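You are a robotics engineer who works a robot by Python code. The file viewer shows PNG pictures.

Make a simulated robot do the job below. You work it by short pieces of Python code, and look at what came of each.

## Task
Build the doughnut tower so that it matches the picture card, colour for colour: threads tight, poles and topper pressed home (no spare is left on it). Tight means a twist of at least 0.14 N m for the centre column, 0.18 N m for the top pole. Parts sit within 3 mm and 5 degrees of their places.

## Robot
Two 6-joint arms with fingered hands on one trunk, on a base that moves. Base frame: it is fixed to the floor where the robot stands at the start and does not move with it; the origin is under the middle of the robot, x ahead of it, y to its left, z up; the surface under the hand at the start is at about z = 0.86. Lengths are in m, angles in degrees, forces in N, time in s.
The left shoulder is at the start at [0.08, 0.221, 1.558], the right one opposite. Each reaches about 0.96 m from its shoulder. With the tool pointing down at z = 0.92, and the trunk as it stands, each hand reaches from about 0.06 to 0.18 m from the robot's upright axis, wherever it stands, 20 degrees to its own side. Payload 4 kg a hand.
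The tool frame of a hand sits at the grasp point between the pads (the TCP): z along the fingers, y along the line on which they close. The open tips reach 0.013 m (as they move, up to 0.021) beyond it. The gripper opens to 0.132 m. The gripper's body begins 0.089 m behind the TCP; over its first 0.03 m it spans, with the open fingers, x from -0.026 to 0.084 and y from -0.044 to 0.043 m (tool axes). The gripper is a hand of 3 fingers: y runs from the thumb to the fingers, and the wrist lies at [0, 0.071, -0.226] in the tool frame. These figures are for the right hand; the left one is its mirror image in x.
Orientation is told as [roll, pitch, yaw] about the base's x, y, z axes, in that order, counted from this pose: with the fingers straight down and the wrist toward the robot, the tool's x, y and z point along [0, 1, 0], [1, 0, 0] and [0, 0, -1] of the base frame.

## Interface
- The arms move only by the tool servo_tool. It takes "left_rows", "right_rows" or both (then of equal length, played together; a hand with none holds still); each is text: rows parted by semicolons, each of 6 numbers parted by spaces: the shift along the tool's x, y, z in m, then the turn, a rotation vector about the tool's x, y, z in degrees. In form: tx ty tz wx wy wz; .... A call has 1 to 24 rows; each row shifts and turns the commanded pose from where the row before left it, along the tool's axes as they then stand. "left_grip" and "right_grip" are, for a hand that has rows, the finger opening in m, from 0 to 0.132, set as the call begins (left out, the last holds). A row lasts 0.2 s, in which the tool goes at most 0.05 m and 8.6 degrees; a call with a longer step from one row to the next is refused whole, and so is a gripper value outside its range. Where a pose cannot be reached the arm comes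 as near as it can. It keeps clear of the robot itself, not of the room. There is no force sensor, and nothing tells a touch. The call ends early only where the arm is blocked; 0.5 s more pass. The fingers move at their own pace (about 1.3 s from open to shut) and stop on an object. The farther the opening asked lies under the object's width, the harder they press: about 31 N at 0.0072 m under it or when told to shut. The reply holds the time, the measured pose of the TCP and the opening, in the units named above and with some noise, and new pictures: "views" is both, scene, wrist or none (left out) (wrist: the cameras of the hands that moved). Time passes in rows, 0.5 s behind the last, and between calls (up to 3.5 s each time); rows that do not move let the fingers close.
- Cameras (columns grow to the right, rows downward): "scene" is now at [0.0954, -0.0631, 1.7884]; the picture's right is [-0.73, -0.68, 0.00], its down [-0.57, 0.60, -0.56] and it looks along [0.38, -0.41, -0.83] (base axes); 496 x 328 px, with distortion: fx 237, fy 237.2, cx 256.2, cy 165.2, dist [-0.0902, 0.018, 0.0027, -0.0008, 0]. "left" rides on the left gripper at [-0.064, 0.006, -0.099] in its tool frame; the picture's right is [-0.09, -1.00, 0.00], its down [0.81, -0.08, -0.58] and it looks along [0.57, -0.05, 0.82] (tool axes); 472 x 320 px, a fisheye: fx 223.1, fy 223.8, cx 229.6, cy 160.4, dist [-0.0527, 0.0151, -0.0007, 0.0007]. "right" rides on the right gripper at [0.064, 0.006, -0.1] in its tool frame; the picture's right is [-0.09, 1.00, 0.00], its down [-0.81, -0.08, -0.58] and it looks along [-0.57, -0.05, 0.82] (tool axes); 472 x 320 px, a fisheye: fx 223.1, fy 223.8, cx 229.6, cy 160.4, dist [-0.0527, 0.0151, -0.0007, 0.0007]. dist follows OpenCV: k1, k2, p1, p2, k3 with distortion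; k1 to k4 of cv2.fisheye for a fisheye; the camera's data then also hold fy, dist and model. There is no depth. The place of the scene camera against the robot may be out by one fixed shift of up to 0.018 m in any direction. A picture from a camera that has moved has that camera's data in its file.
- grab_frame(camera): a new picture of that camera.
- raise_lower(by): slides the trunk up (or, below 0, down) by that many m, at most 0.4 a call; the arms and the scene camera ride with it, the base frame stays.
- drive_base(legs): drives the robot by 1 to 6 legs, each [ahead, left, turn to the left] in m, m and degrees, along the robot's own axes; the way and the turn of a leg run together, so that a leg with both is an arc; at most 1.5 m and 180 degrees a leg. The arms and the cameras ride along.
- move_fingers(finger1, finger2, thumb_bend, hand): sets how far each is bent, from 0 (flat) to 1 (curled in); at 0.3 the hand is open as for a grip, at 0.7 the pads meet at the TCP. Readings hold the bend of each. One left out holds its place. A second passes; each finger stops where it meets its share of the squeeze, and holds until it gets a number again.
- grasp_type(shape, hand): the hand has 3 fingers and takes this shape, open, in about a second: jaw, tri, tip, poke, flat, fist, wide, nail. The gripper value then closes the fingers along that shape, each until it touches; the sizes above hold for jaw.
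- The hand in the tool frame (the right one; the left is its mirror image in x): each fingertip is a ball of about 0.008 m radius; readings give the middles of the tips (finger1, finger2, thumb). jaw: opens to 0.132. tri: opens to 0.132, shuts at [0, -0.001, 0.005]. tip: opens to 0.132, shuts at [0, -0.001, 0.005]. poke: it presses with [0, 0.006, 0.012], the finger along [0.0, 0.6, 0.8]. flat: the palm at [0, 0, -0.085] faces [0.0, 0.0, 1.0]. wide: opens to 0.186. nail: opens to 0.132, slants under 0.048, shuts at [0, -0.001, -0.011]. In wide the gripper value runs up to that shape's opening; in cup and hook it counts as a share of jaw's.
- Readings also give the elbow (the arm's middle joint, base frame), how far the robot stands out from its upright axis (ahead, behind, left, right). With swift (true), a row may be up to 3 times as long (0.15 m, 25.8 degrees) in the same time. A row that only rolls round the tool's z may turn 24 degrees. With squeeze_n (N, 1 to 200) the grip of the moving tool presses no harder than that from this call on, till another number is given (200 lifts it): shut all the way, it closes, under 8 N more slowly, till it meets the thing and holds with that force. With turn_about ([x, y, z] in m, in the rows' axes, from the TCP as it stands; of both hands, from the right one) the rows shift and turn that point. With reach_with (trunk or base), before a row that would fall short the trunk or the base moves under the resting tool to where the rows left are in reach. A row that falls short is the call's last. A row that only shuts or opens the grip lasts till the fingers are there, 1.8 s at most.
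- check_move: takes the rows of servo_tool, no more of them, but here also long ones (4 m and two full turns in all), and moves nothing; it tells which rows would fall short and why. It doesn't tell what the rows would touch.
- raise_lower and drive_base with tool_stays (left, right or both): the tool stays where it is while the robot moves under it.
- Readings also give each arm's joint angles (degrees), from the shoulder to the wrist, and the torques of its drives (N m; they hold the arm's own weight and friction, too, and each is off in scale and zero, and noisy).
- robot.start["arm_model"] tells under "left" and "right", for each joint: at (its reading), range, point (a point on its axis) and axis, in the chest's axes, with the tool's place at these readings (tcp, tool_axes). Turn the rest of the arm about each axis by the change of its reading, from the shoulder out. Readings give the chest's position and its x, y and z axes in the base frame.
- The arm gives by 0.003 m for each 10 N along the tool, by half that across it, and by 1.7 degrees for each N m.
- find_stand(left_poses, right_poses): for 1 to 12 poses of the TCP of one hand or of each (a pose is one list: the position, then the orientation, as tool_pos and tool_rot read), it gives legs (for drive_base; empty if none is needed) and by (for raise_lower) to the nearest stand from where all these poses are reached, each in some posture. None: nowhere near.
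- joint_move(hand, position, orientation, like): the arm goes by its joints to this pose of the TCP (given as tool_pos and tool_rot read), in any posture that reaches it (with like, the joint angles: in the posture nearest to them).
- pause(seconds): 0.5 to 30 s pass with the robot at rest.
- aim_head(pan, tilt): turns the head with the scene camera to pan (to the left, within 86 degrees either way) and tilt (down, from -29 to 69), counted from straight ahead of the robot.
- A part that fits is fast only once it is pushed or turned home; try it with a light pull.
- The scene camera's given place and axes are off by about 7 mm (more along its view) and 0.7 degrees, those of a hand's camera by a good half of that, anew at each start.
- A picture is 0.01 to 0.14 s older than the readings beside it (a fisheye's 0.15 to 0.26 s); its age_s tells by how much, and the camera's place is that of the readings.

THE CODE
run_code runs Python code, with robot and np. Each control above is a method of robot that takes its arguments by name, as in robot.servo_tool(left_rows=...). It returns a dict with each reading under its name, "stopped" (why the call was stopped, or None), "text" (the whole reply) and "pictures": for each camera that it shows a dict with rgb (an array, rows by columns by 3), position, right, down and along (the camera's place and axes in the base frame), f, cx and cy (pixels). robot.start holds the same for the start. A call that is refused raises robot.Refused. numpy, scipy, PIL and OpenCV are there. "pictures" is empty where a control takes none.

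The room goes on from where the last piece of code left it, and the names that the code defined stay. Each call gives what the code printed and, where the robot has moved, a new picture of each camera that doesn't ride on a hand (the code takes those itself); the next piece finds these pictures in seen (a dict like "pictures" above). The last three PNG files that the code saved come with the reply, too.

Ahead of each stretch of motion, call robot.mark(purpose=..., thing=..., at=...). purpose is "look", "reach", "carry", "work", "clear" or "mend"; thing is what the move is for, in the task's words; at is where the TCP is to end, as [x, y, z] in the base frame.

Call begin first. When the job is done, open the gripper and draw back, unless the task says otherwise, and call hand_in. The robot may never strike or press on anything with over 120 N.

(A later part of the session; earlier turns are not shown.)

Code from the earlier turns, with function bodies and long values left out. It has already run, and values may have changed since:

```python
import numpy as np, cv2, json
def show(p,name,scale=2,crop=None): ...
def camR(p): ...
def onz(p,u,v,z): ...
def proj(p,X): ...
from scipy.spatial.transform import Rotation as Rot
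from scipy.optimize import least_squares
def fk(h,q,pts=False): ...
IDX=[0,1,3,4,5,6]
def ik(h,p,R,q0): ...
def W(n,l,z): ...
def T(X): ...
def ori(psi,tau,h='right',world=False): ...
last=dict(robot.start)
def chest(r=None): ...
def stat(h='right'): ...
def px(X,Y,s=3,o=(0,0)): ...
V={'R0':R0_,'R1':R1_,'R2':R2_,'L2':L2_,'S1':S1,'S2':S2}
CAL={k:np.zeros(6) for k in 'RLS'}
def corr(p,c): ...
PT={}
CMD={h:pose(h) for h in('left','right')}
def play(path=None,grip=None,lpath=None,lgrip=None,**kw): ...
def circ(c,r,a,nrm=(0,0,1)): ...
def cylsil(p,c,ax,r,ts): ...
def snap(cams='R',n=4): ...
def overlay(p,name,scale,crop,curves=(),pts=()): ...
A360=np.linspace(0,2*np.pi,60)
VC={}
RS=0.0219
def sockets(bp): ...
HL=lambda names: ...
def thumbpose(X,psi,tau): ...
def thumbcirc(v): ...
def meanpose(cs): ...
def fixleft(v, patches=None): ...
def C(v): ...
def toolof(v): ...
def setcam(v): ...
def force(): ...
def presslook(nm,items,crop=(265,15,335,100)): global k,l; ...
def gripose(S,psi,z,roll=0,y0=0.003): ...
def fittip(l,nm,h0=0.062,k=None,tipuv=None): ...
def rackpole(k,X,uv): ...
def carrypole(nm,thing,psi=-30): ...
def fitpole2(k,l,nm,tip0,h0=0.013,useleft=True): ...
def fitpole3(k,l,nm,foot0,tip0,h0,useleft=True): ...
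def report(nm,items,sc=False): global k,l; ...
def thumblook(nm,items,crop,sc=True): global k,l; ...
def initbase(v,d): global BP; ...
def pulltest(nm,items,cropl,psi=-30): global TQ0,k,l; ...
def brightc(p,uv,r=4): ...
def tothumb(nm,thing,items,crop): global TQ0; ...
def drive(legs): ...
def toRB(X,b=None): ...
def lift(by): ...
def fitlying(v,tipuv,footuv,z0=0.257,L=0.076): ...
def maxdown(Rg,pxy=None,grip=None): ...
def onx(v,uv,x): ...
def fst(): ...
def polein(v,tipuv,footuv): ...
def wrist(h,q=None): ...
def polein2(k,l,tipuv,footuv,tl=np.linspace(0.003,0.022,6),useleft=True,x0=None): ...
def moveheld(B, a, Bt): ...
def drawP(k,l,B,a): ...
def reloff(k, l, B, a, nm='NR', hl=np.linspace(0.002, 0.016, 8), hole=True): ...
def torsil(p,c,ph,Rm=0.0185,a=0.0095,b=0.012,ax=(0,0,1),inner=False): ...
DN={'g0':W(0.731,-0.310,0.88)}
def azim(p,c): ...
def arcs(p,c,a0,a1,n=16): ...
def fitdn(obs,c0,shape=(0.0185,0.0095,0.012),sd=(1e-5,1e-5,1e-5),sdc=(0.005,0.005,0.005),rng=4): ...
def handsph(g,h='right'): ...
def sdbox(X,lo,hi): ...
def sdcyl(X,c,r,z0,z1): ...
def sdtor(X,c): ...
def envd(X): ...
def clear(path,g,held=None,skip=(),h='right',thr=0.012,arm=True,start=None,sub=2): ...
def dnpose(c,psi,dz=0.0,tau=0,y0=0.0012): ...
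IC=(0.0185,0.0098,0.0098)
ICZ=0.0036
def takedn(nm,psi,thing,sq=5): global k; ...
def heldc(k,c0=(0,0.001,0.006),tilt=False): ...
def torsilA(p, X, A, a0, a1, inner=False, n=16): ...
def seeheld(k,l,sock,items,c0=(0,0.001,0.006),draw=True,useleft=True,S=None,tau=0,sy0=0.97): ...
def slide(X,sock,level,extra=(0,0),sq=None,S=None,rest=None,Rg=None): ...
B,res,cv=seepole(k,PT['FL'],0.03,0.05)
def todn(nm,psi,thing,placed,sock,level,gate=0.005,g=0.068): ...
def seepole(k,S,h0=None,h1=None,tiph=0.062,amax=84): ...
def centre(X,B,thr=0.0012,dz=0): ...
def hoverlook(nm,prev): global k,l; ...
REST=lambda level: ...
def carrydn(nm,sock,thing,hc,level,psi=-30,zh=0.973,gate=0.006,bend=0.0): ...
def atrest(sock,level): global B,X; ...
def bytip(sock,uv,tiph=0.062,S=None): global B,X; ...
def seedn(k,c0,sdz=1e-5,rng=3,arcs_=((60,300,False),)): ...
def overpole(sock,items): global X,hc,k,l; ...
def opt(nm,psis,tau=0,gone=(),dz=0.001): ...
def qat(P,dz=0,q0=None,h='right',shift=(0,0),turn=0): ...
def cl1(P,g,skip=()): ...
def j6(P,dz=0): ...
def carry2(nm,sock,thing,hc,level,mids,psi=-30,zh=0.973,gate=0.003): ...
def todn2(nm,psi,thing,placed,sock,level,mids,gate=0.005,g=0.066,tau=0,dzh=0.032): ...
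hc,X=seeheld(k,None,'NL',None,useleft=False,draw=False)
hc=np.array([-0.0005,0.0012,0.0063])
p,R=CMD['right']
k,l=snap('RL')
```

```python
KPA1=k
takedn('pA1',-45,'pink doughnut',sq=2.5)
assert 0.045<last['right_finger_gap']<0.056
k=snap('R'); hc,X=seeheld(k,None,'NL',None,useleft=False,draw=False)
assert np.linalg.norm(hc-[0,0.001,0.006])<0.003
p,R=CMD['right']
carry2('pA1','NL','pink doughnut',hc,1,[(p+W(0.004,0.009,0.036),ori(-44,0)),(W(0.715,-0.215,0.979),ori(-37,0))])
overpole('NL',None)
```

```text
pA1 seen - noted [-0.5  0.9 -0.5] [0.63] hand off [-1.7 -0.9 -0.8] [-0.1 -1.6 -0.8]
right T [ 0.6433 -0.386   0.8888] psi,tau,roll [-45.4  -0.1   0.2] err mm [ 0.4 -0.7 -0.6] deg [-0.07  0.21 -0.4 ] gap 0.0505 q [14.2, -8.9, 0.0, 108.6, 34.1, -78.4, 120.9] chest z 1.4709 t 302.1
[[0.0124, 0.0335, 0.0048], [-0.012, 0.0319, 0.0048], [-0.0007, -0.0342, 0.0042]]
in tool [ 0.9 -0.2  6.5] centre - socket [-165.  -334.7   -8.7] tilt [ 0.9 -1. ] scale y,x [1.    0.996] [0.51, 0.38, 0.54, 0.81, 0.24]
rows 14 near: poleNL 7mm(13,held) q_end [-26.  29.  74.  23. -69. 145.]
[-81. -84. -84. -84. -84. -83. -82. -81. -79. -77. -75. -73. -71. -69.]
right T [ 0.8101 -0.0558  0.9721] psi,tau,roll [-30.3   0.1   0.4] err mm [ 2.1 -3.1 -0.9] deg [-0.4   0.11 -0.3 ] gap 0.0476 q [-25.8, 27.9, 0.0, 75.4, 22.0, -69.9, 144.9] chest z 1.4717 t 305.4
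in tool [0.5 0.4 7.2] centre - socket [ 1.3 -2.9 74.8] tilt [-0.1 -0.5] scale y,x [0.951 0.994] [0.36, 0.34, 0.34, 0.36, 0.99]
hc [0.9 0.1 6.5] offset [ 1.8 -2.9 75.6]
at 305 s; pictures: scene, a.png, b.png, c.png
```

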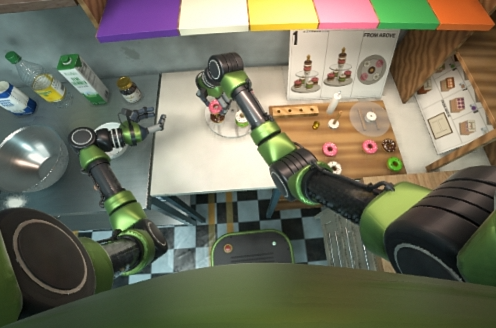

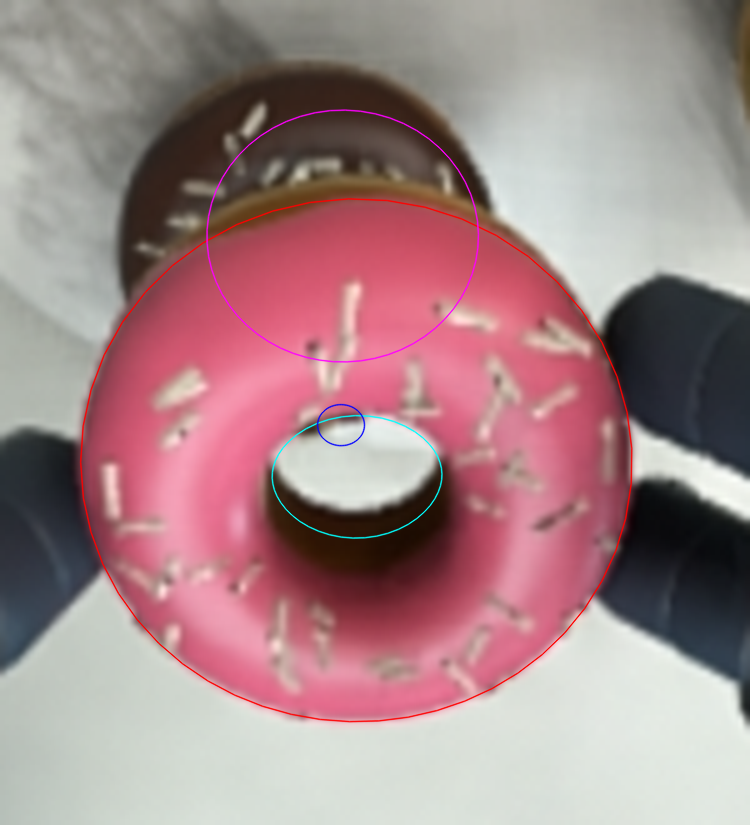

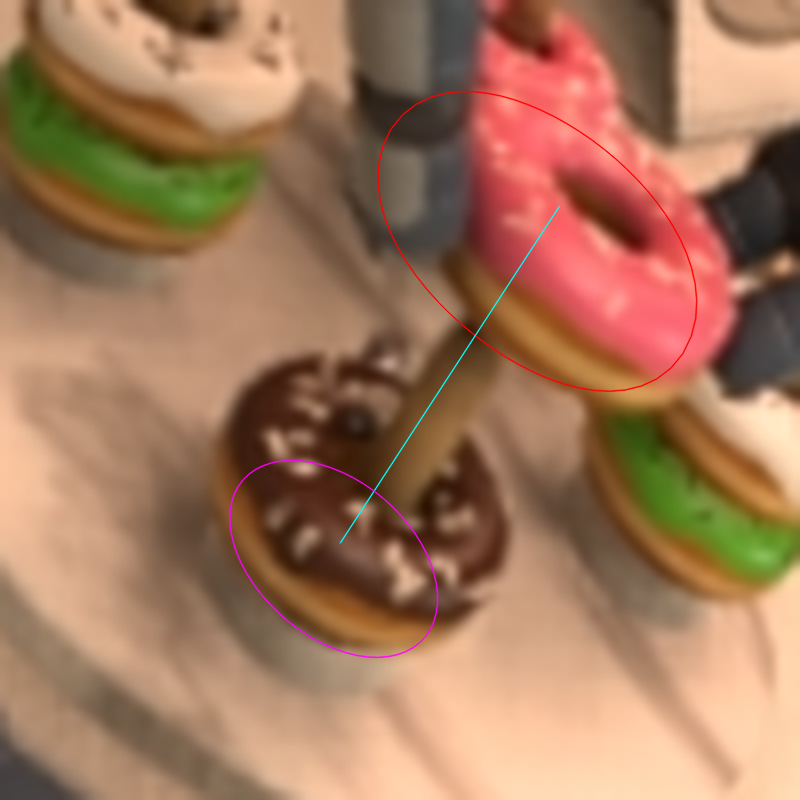

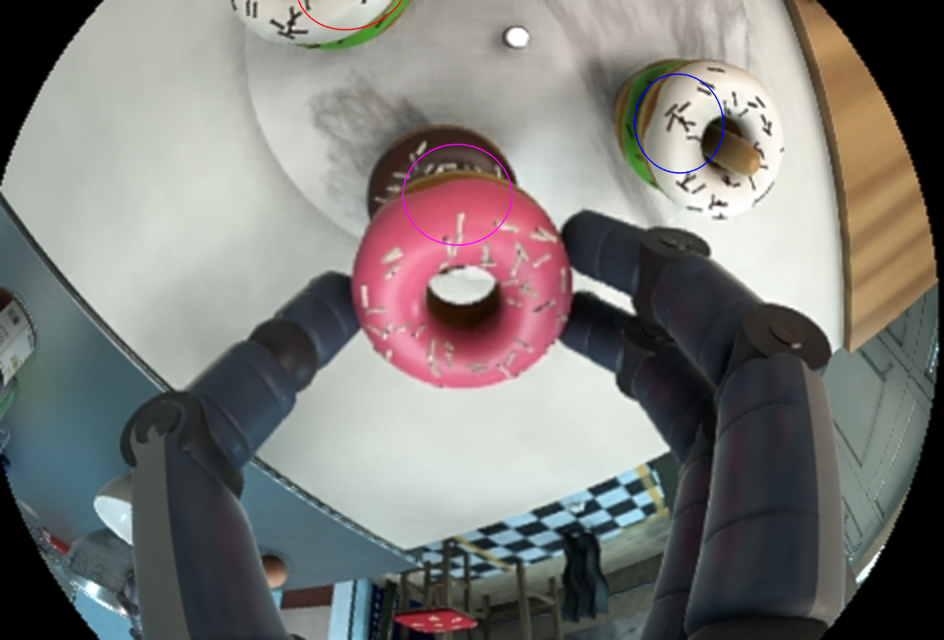

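```python
def locref(v,ref,Xs,w=9,srch=10,verbose=True):
    # correct view v so that the 3-D points Xs (seen in the corrected view ref) fall where their patches are found
    a=C(ref); VC.pop(v,None); b=C(v); obs=[]
    A_=np.asarray(a['rgb'],np.float32); B_=np.asarray(b['rgb'],np.float32)
    for X in Xs:
        ub=proj(b,X)[0]; g=np.arange(-w,w+0.01,0.5); U,Vv=np.meshgrid(ub[0]+g,ub[1]+g)
        P3=np.array([onz(b,u_,v_,X[2]) for u_,v_ in zip(U[::6,::6].ravel(),Vv[::6,::6].ravel())]); ua=proj(a,P3)
        Hm,_=cv2.findHomography(np.c_[U[::6,::6].ravel(),Vv[::6,::6].ravel()],ua)
        m=cv2.perspectiveTransform(np.stack([U,Vv],-1).astype(np.float64),Hm).astype(np.float32)
        tp=cv2.remap(A_,m[...,0],m[...,1],cv2.INTER_CUBIC)
        g2=np.arange(-w-srch,w+srch+0.01,0.5); U2,V2=np.meshgrid(ub[0]+g2,ub[1]+g2)
        im=cv2.remap(B_,U2.astype(np.float32),V2.astype(np.float32),cv2.INTER_CUBIC,borderMode=cv2.BORDER_REPLICATE)
        sc=cv2.matchTemplate(im,tp,cv2.TM_CCOEFF_NORMED); j,i=np.unravel_index(sc.argmax(),sc.shape)
        obs.append((X,ub+np.array([i,j])*0.5-srch,sc.max()))
    good=[o for o in obs if o[2]>0.75]
    f=lambda x:np.r_[np.concatenate([(proj(corr(V[v],CAL[v[0]]+x),X)[0]-u)/0.3 for X,u,_ in good]),x/np.array([.0015]*3+[.002]*3)]
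    s=least_squares(f,np.zeros(6),x_scale=1e-3,loss='soft_l1'); VC[v]=s.x
    if verbose: print(v,'view corr mm',T(camR(V[v])@s.x[:3]*1000).round(1),np.degrees(s.x[3:]).round(2),'scores',[round(float(o[2]),2) for o in obs],'res',(s.fun[:-6]*0.3).round(1))
a=C('R145')
pts=[onz(a,*px(533,34,2),0.887),onz(a,*px(770,162,2),0.951),onz(a,*px(695,115,2),0.938),onz(a,*px(345,105,2),0.8746)]
locref(k,'R145',pts)
pt,Rt=toolof(k); X=pt+Rt@hc; print('offset',(T(X-PT['NL'])*1000).round(1))
u=proj(C(l),X)[0].astype(int); overlay(C(l),'b.png',8,(u[0]-65,max(0,u[1]-30),min(472,u[0]+35),u[1]+70),[torsil(C(l),X+[0,0,ICZ],A360,*IC),np.array([X+[0,0,0.01],X*[1,1,0]+[0,0,0.889]]),circ(PT['NL'],RS,A360)])
```

```text
R149 view corr mm [-3.  -3.6  1. ] [ 0.02 -0.    0.03] scores [0.98, 0.98, 0.97, 0.97] res [ 0.1 -0.2 -0.3  0.2  0.3 -0.1 -0.   0.1]
offset [-1.1 -6.5 76.6]
at 305 s; pictures: b.png
```

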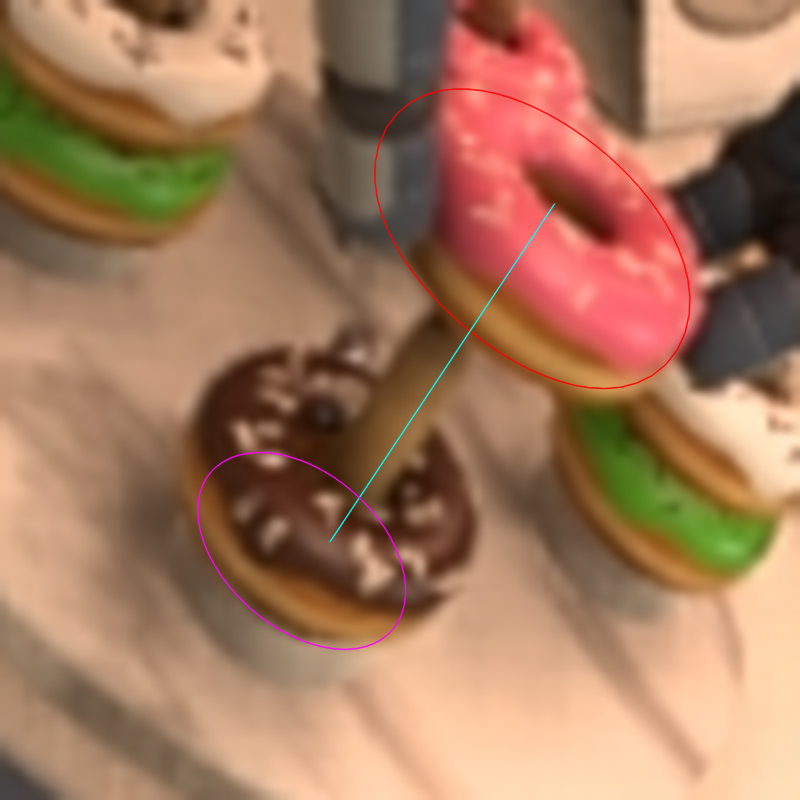

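```python
def slide2(X,S,rest,extra=(0,0),lead=0.0035):
    p,R=CMD['right']; d=S-X+W(*extra,0); d[2]=rest-X[2]
    n=max(4,int(np.ceil(-d[2]/0.0125))+1); us=np.arange(1,n+1)/n; us=0.3*us+0.7*(3*us**2-2*us**3)
    path=[(p+d*[1,1,u],R) for u in us]
    if np.linalg.norm(d[:2])>lead: path=[(p+d*[0.85,0.85,0],R)]+path
    play(path); stat(); print(last['right_fingertips'])
slide2(X,PT['NL'],REST(1)+0.001,extra=(-0.0003,-0.0010))
k,l=snap('RL'); fixleft(l); atrest('NL',1)
```

```text
right T [ 0.8096 -0.0501  0.9339] psi,tau,roll [-30.3   0.1   0.3] err mm [ 0.9 -3.  -0.1] deg [-0.31  0.06 -0.3 ] gap 0.0474 q [-26.4, 27.9, 0.0, 69.0, 22.8, -63.7, 142.9] chest z 1.4717 t 307.1
[[0.0121, 0.032, 0.0052], [-0.0119, 0.0311, 0.0048], [0.0004, -0.0319, 0.0037]]
pole [ 0.8 -0.2  0. ] [0.58] doughnut - pole [ 0.7  2.  38.8] in tool [ -0.4  -1.9 -38.8]
at 307 s; pictures: scene, a.png, b.png
```

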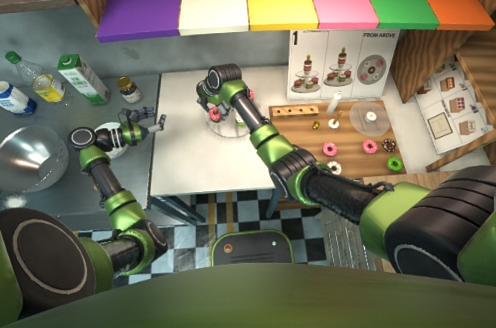

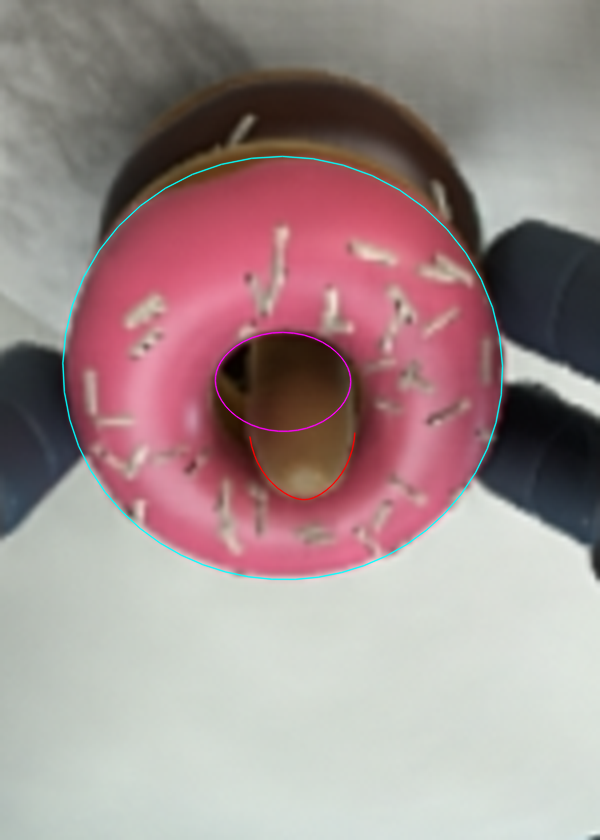

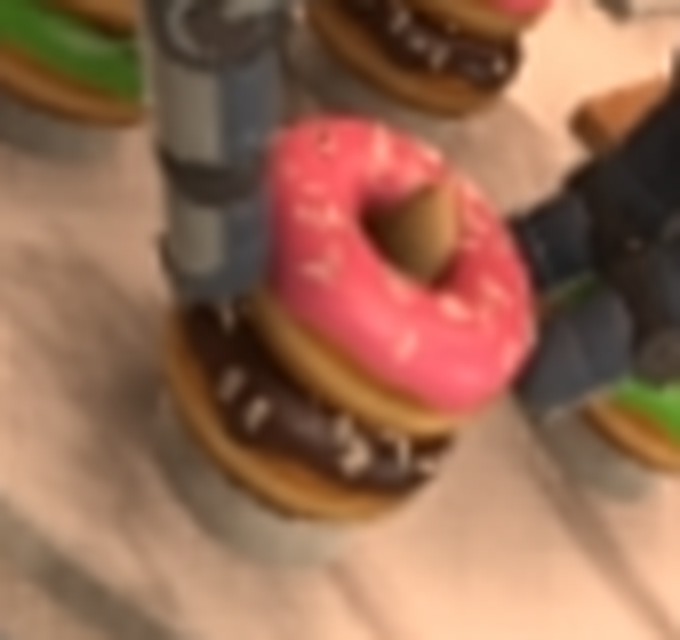

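```python
print(IC,ICZ)
c0=PT['NL']+[0,0,0.0125]
overlay(C('R149'),'a.png',8,(175,50,270,130),[torsil(C('R149'),c0+[0,0,ICZ],A360,*IC),torsil(C('R149'),c0+W(0.002,0.002,ICZ),A360,*IC)])
overlay(C('L146'),'b.png',14,(305,80,375,150),[torsil(C('L146'),c0+[0,0,ICZ],A360,*IC),torsil(C('L146'),c0+W(0.002,0.002,ICZ),A360,*IC),circ(PT['NL'],RS,A360)]) if 'L146' in V else print([x for x in V if x[0]=='L'][-5:])
```

```text
(0.0185, 0.0098, 0.0098) 0.0036
at 307 s; pictures: a.png, b.png
```

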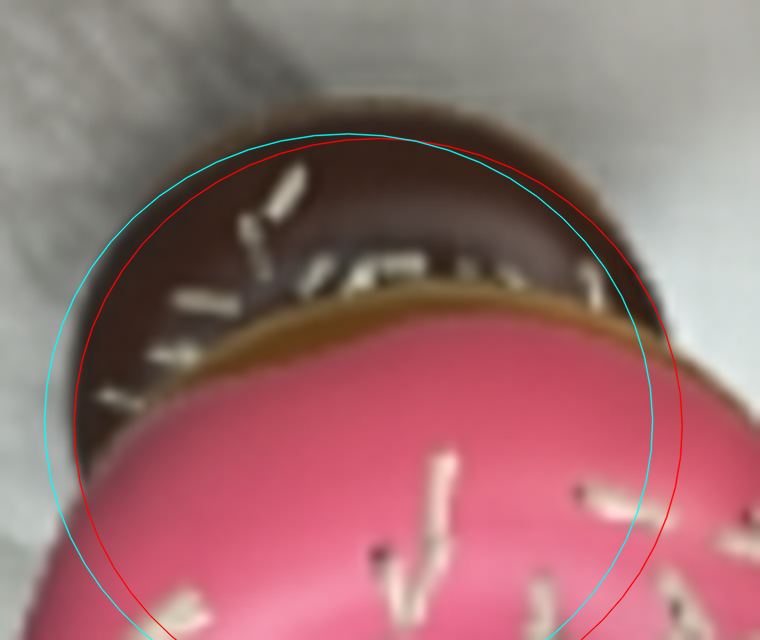

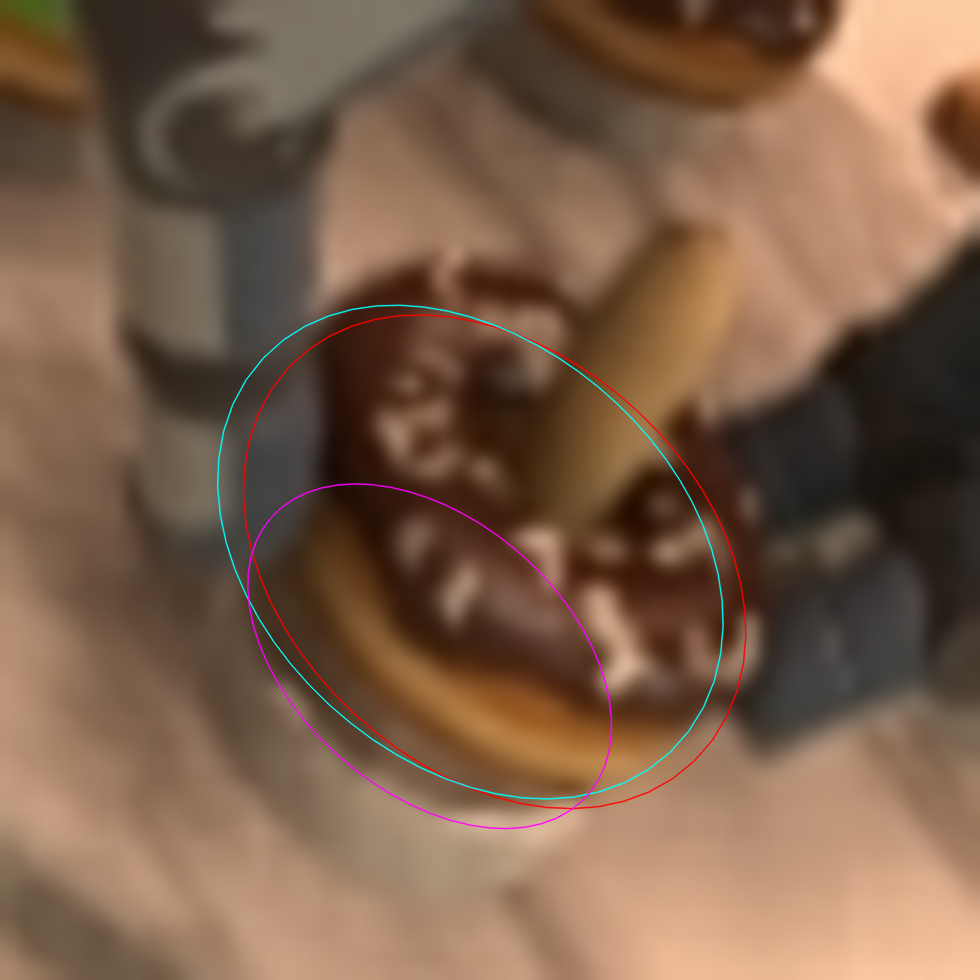

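```python
overlay(C('R141'),'a.png',8,(175,50,270,130),[torsil(C('R141'),PT['NR']+[0,0,0.0125+ICZ],A360,*IC),torsil(C('R141'),PT['NR']+[0,0,0.0125-0.003],A360,0.0185,0.0095,0.0095)])
overlay(C('R149'),'b.png',8,(175,50,270,130),[torsil(C('R149'),PT['NL']+[0,0,0.0125+ICZ],A360,*IC),torsil(C('R149'),PT['NL']+[0,0,0.0125-0.003],A360,0.0185,0.0095,0.0095)])
overlay(C('L147'),'c.png',14,(305,80,375,150),[torsil(C('L147'),c0+[0,0,ICZ],A360,*IC),torsil(C('L147'),c0+[0,0,-0.003],A360,0.0185,0.0095,0.0095),circ(PT['NL'],RS,A360)])
```

```text
at 307 s; pictures: a.png, b.png, c.png
```

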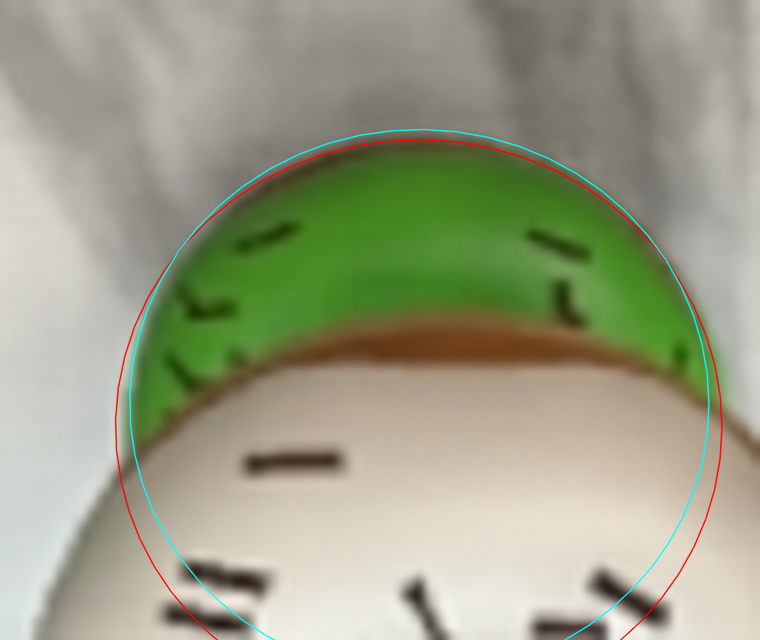

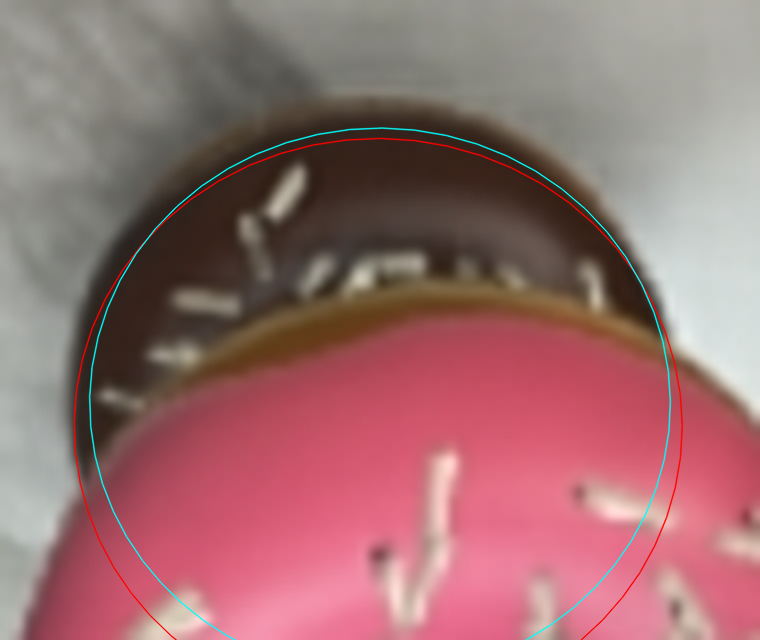

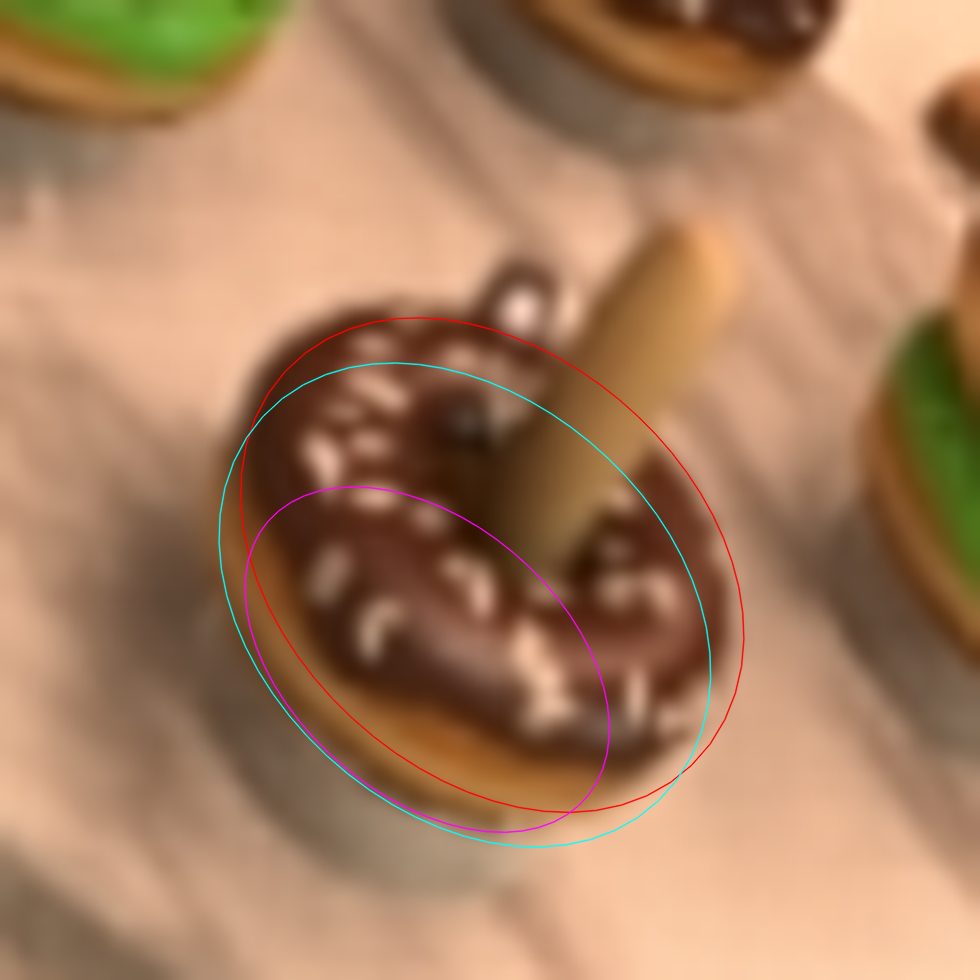

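```python
rs=[robot.grab_frame(camera='right') for _ in range(12)]
print(rs[0].keys(), rs[0].get('t'), rs[-1].get('t'))
if 'right_joint torques' in rs[0]:
    A=np.array([r['right_joint torques'] for r in rs]); print(A.mean(0).round(3),A.std(0).round(3))
    A=np.array([r['right_tool_rot'] for r in rs]); print(A.mean(0).round(3),A.std(0).round(3))
    A=np.array([r['right_tool_pos'] for r in rs]); print(A.mean(0).round(4),A.std(0).round(4))
# views that show the column
Xc=W(0.8165,-0.511,0.93); o=[]
for v in V:
    if v[0] in 'RS' and v!='_' and isinstance(V[v],dict) and 'position' in V[v]:
        try:
            c_=C(v); u=proj(c_,Xc)[0]; d=np.linalg.norm(c_['position']-Xc); 
            if (Xc-c_['position'])@c_['along']>0 and 25<u[0]<450 and 15<u[1]<305 and d<0.42: o.append((round(float(d),3),v,u.round(0)))
        except Exception as e: pass
print(sorted(o,key=lambda t:t[0])[:14])
```

```text
dict_keys(['stopped', 'text', 'taken', 'pictures']) None None
[(0.116, 'R52', array([364.,  49.])), (0.134, 'R51', array([339.,  46.])), (0.145, 'R36', array([417.,  38.])), (0.145, 'R37', array([417.,  39.])), (0.163, 'R35', array([392.,  34.])), (0.2, 'R13', array([423.,  16.])), (0.276, 'R7', array([427., 106.])), (0.329, 'R6', array([395., 165.])), (0.383, 'R5', array([315., 130.])), (0.384, 'R3', array([315., 131.])), (0.394, 'R2', array([313., 136.]))]
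at 307 s; pictures: none, as the robot has not moved
```

```python
show(V['R52'],'a.png',2.5); show(V['R36'],'b.png',2.5); show(V['R5'],'c.png',5,(250,70,430,220))
```

```text
at 307 s; pictures: a.png, b.png, c.png
```

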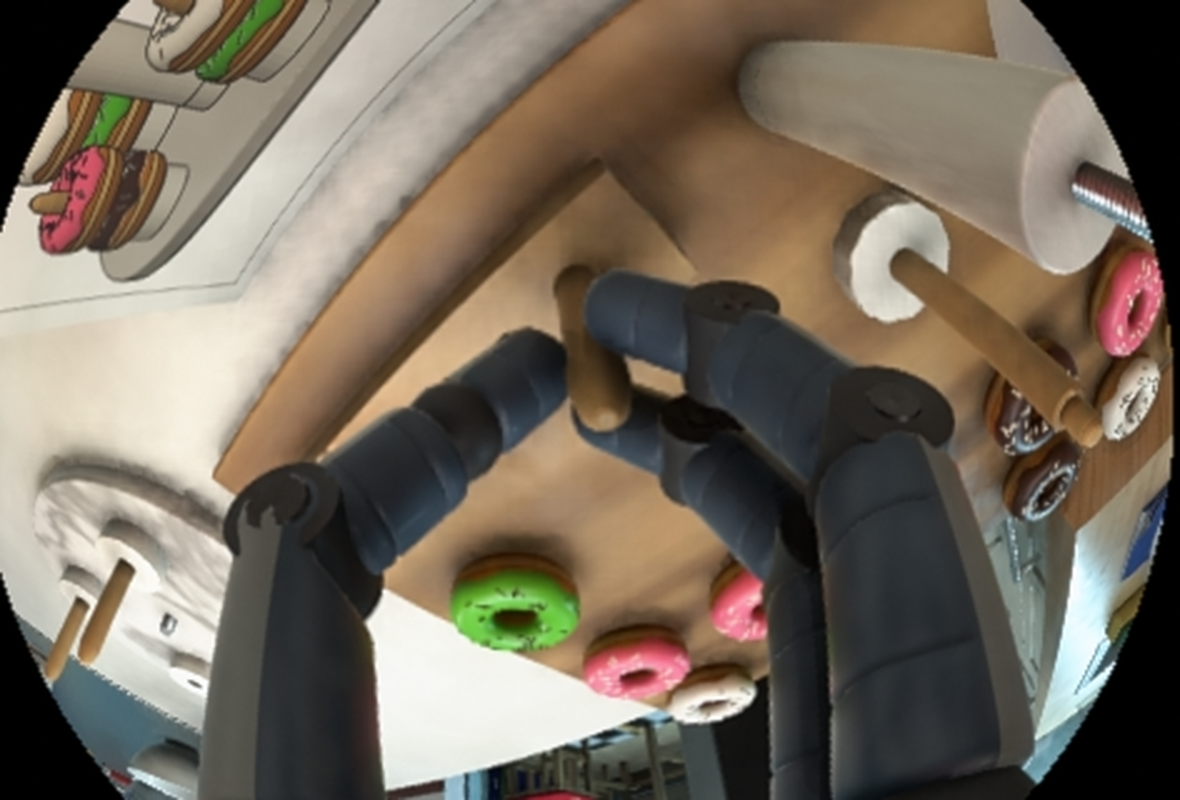

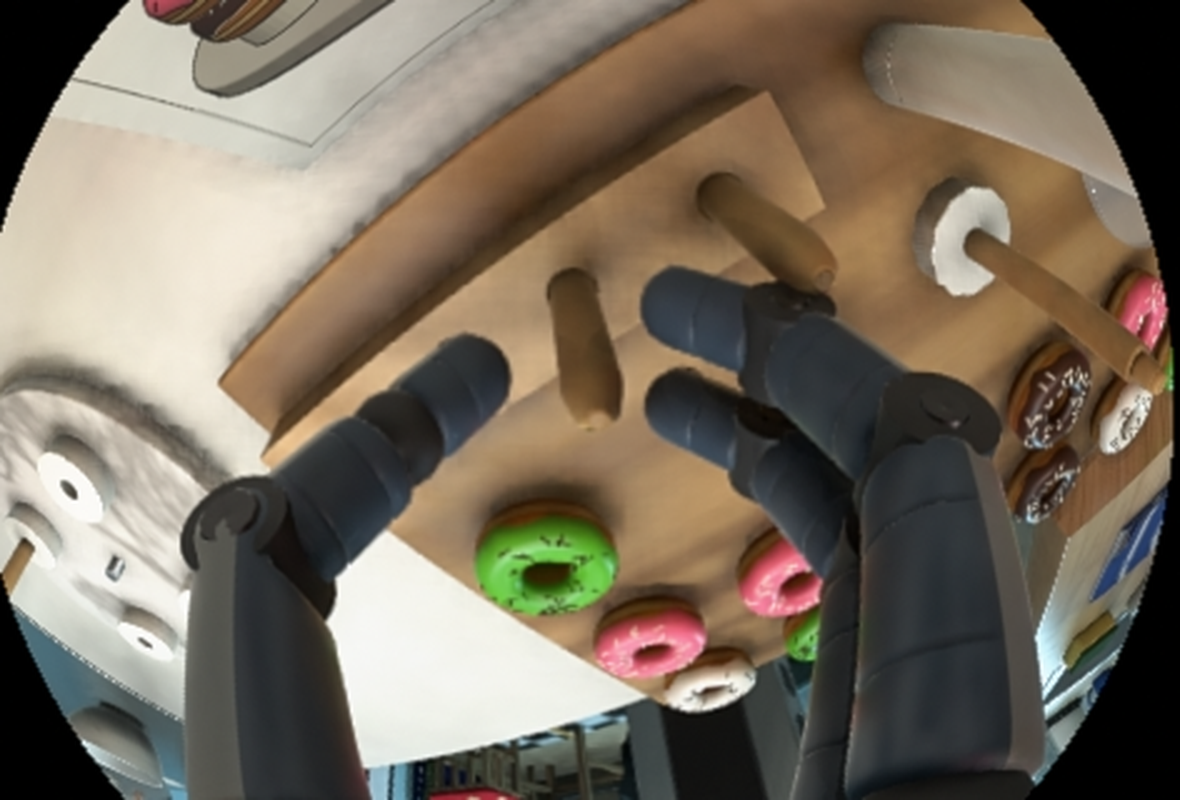

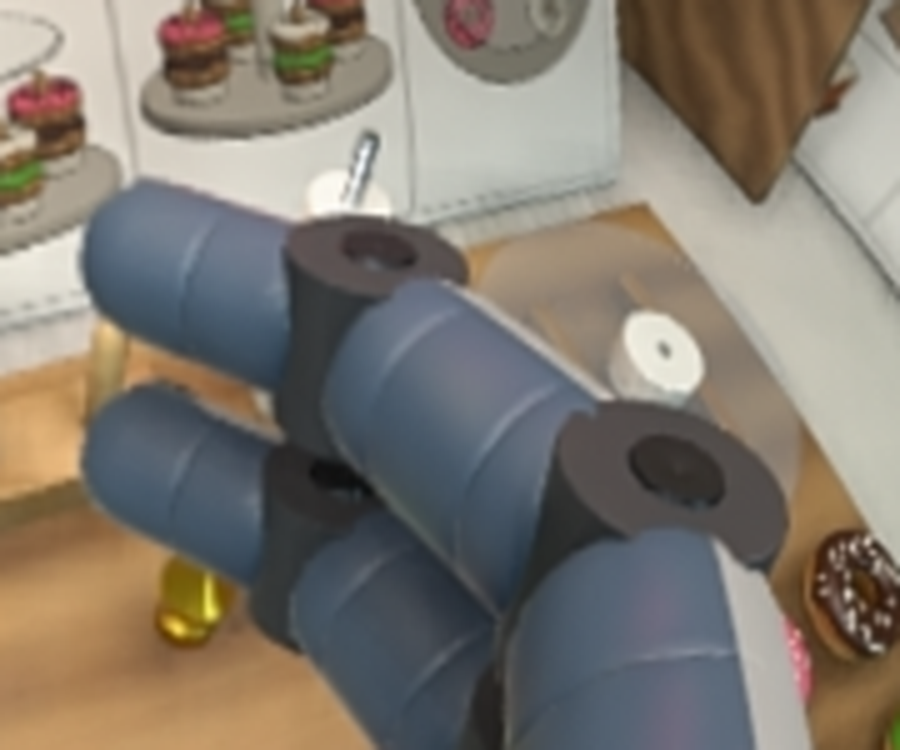

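```python
Z=np.array([0,0,1.])
def colcurves(c_,x):
    B=W(x[0],x[1],0)
    return cylsil(c_,B,Z,x[2],np.linspace(0.875,x[3]-0.002,10))+[circ(B+[0,0,x[3]],x[2],A360),circ(B+[0,0,0.8705],x[2],A360),circ(B+[0,0,x[3]],0.003,A360)]
x0=[0.8165,-0.511,0.014,0.975]
for v,nm in(('R52','a.png'),('R51','b.png'),('R36','c.png')):
    overlay(C(v),nm,6,(280,0,472,190),colcurves(C(v),x0)+[circ(W(0.7536,-0.5095,0.884),0.02,A360),np.array([W(0.7536,-0.5095,0.884),W(0.7536,-0.5095,0.971)])])
    print(v,T(C(v)['position']),v in VC)
```

```text
R52 [ 0.8668 -0.4612  1.0221] False
R51 [ 0.8682 -0.4637  1.0444] False
R36 [ 0.8707 -0.4109  1.0203] False
at 307 s; pictures: a.png, b.png, c.png
```

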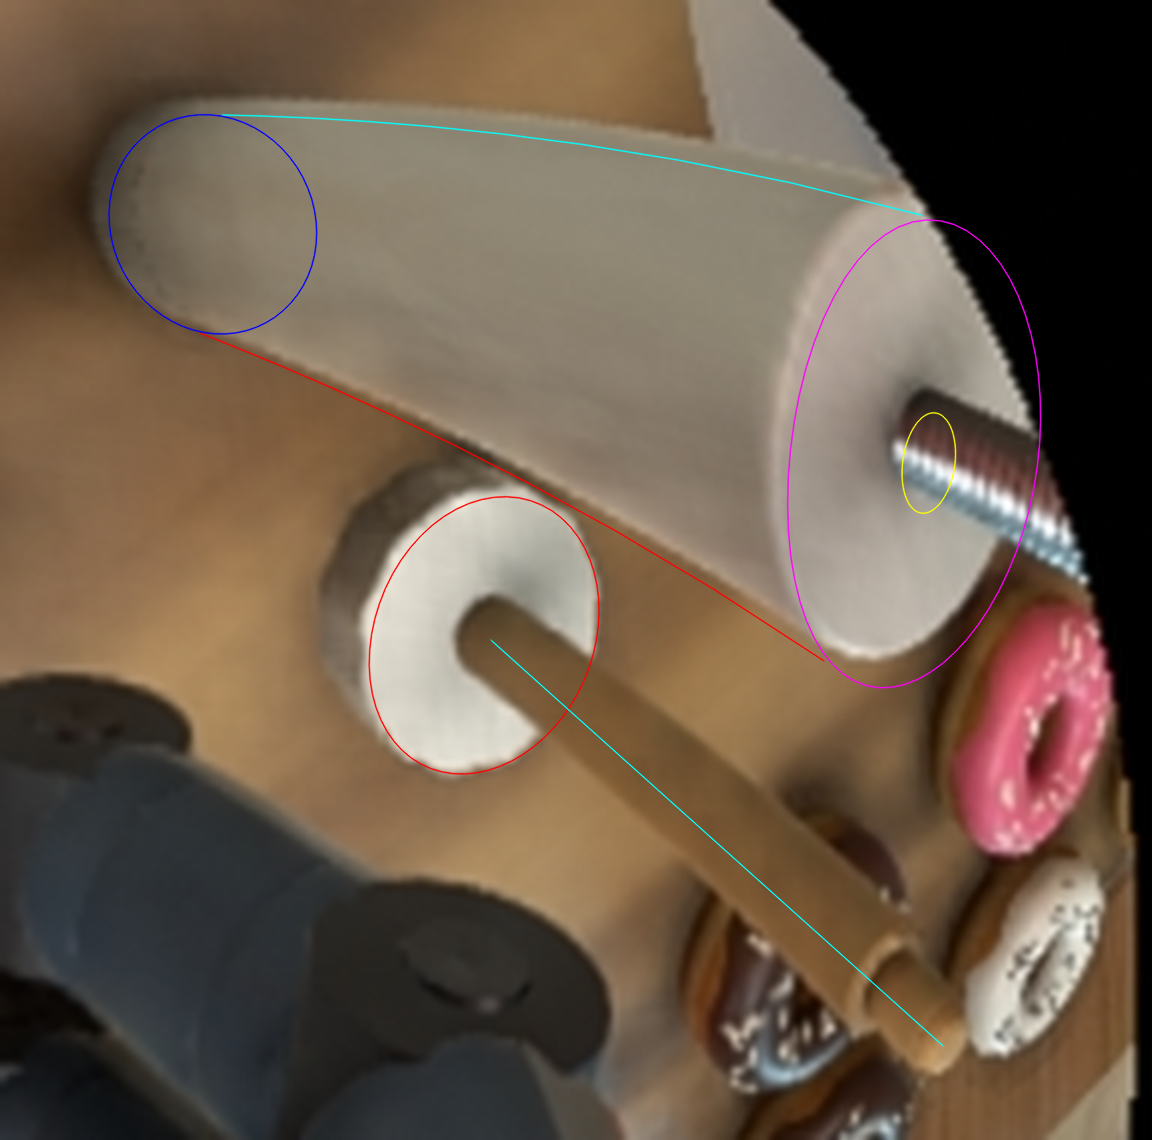

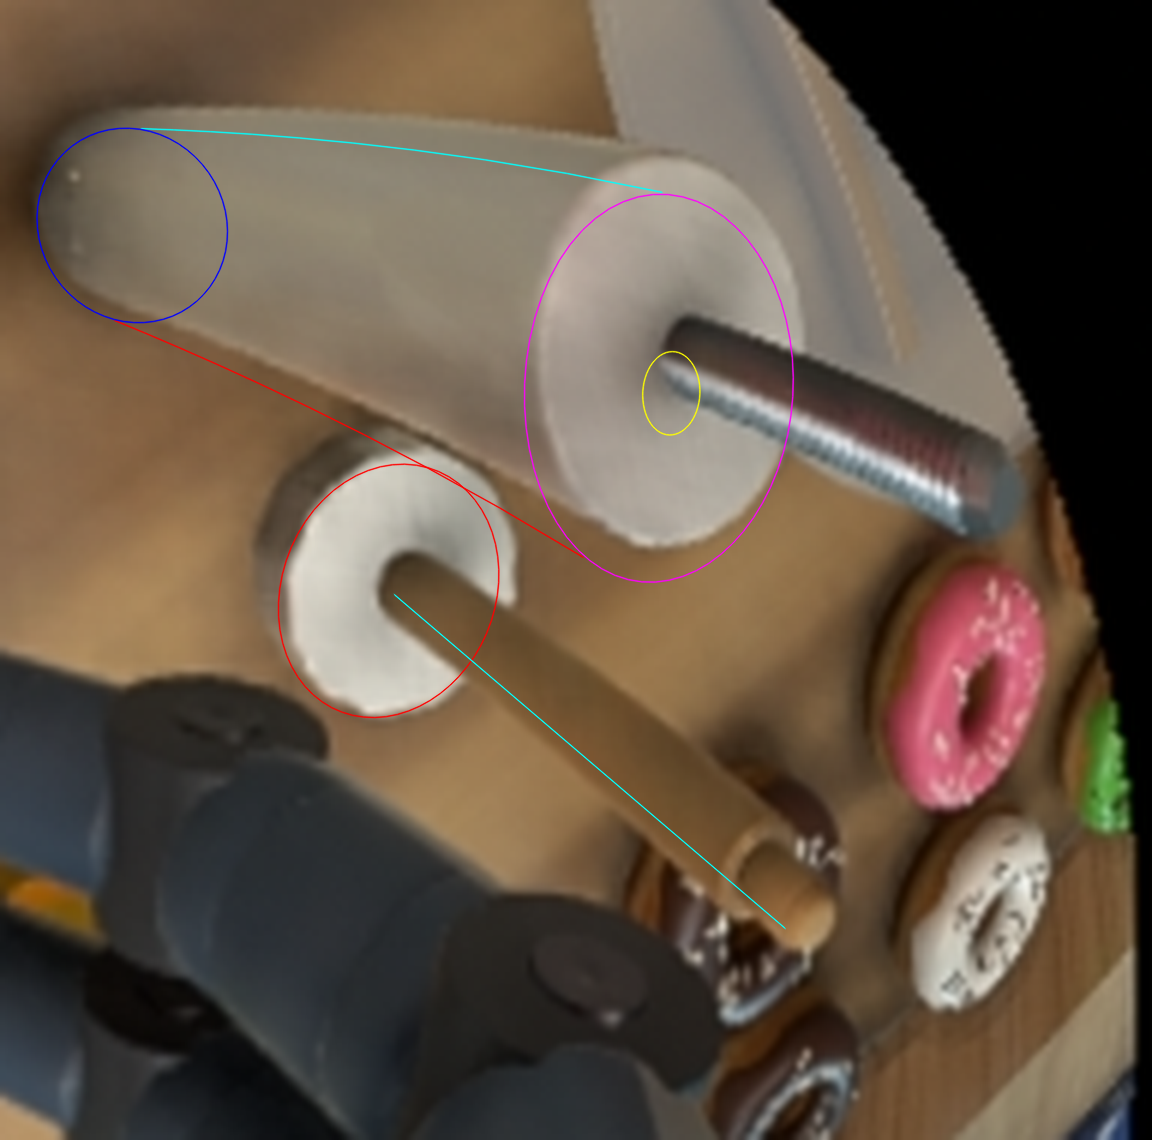

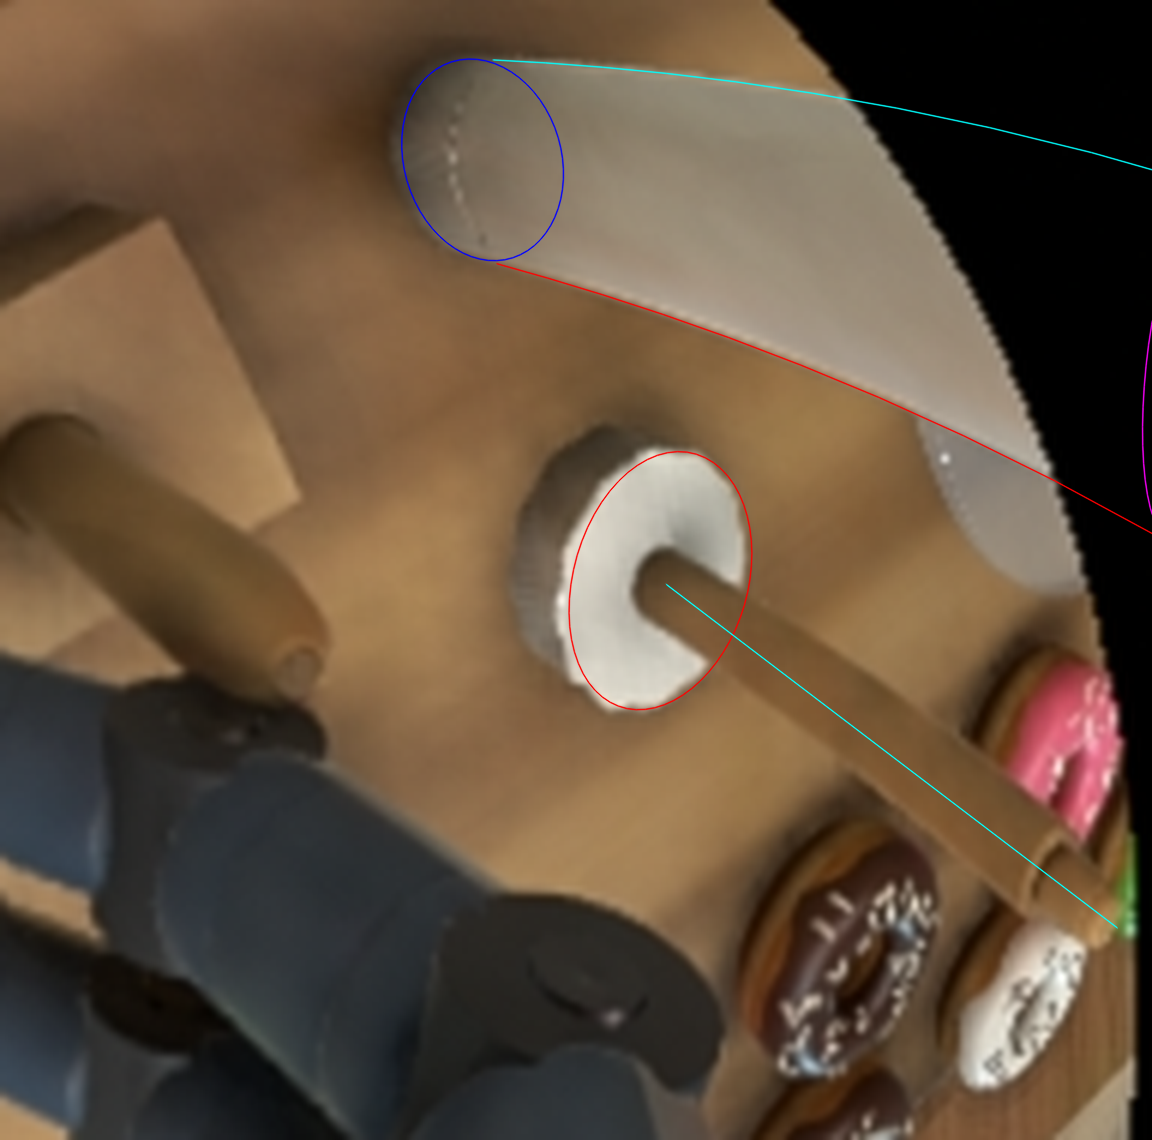

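```python
DN['NL1']=PT['NL']+[0,0,0.037]
def armclear(P,dz=0,g=0.03,shift=(0,0),q0=None,turn=0,skip=()):
    cp,cR=chest(); cp=cp+[0,0,dz]+W(*shift,0); cR=Rot.from_euler('z',turn,degrees=True).as_matrix()@cR
    q,e=ik('right',cR.T@(P[0]-cp),cR.T@P[1],np.array([-20,30,0,70,25,-80,120.]) if q0 is None else q0)
    _,_,J=fk('right',q,True); A=cR@J[5]+cp; B_=cR@J[3]+cp; uu=np.linspace(0,1,15)
    S=handsph(g); X=np.vstack([P[0]+S[:,:3]@P[1].T,A+np.outer(uu,B_-A)]); r=np.r_[S[:,3],0.043+0.015*uu]
    d=sorted([(round(float((v-r).min())*1000),n_) for n_,v in envd(X).items() if n_ not in skip])[:2]
    return '%s e%.0f %s'%(q[IDX].round(0).astype(int),e,d)
for dz in(0,-0.03,-0.06):
    print('dz',dz)
    for psi in(-70,-62,-55,30,45,55,65):
        print('  ',psi,armclear((W(0.8464,-0.1127,0.975),ori(psi,0)),dz))
for psi in(-20,-30,-40,-50,-60,-70):
    print(psi,[(a,round(float(b)*1000,1)) for a,b in cl1((W(0.8165,-0.511,0.96),ori(psi,0)),0.038)[:3]],[(a,round(float(b)*1000,1)) for a,b in cl1((W(0.8165,-0.511,0.995),ori(psi,0)),0.066)[:3]])
```

```text
dz 0
   -70 [-21  28  76   7 -63 172] e28 [(30, 'shelf'), (31, 'NR1')]
   -62 [-22  28  75   6 -64 172] e5 [(29, 'shelf'), (31, 'FL1')]
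   -55 [-21  28  75  10 -64 166] e0 [(28, 'shelf'), (31, 'FL1')]
   30 [-16  45  46  39 -99  81] e0 [(21, 'shelf'), (31, 'NL1')]
   45 [ -17   50   36   36 -104   66] e0 [(9, 'shelf'), (31, 'FR1')]
   55 [ -18   54   28   32 -106   55] e0 [(-2, 'shelf'), (30, 'FR1')]
   65 [ -18   62   12   27 -104   43] e1 [(-24, 'shelf'), (30, 'FR1')]
dz -0.03
   -70 [-21  28  79   6 -67 172] e29 [(30, 'shelf'), (31, 'NR1')]
   -62 [-22  29  79   6 -68 172] e6 [(29, 'shelf'), (31, 'FL1')]
   -55 [-21  29  79   9 -69 166] e0 [(28, 'shelf'), (31, 'FL1')]
   30 [ -16   44   52   40 -103   84] e0 [(28, 'shelf'), (31, 'NL1')]
   45 [ -17   49   44   37 -109   70] e0 [(22, 'shelf'), (31, 'FR1')]
   55 [ -18   52   37   34 -112   60] e0 [(14, 'shelf'), (30, 'FR1')]
   65 [ -18   56   30   29 -114   49] e0 [(5, 'shelf'), (30, 'FR1')]
dz -0.06
   -70 [-21  29  83   6 -72 172] e30 [(30, 'shelf'), (31, 'NR1')]
   -62 [-22  30  82   6 -72 172] e7 [(29, 'shelf'), (31, 'FL1')]
   -55 [-21  30  82   9 -73 167] e0 [(28, 'shelf'), (31, 'FL1')]
   30 [ -16   45   57   41 -107   87] e0 [(28, 'shelf'), (31, 'NL1')]
   45 [ -17   49   49   38 -113   73] e0 [(28, 'shelf'), (31, 'FR1')]
   55 [ -18   54   39   35 -115   62] e6 [(23, 'shelf'), (30, 'FR1')]
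   65 [ -18   61   24   29 -115   49] e9 [(3, 'shelf'), (30, 'FR1')]
-20 [('card', -8.3), ('column', 3.5), ('toppole', 33.2)] [('card', -8.3), ('shelf', 8.1), ('column', 17.5)]
-30 [('card', -2.4), ('column', 3.5), ('toppole', 28.1)] [('card', -2.4), ('shelf', 9.7), ('column', 17.5)]
-40 [('column', 3.5), ('card', 5.3), ('toppole', 20.7)] [('card', 5.3), ('shelf', 13.0), ('column', 17.5)]
-50 [('column', 3.5), ('toppole', 13.7), ('card', 14.4)] [('card', 14.4), ('shelf', 16.9), ('column', 17.5)]
-60 [('column', 3.5), ('toppole', 7.7), ('card', 16.7)] [('card', 13.4), ('toppole', 15.8), ('column', 17.5)]
-70 [('column', 3.5), ('toppole', 4.0), ('card', 14.4)] [('card', 9.4), ('toppole', 12.8), ('column', 17.5)]
at 307 s; pictures: none, as the robot has not moved
```

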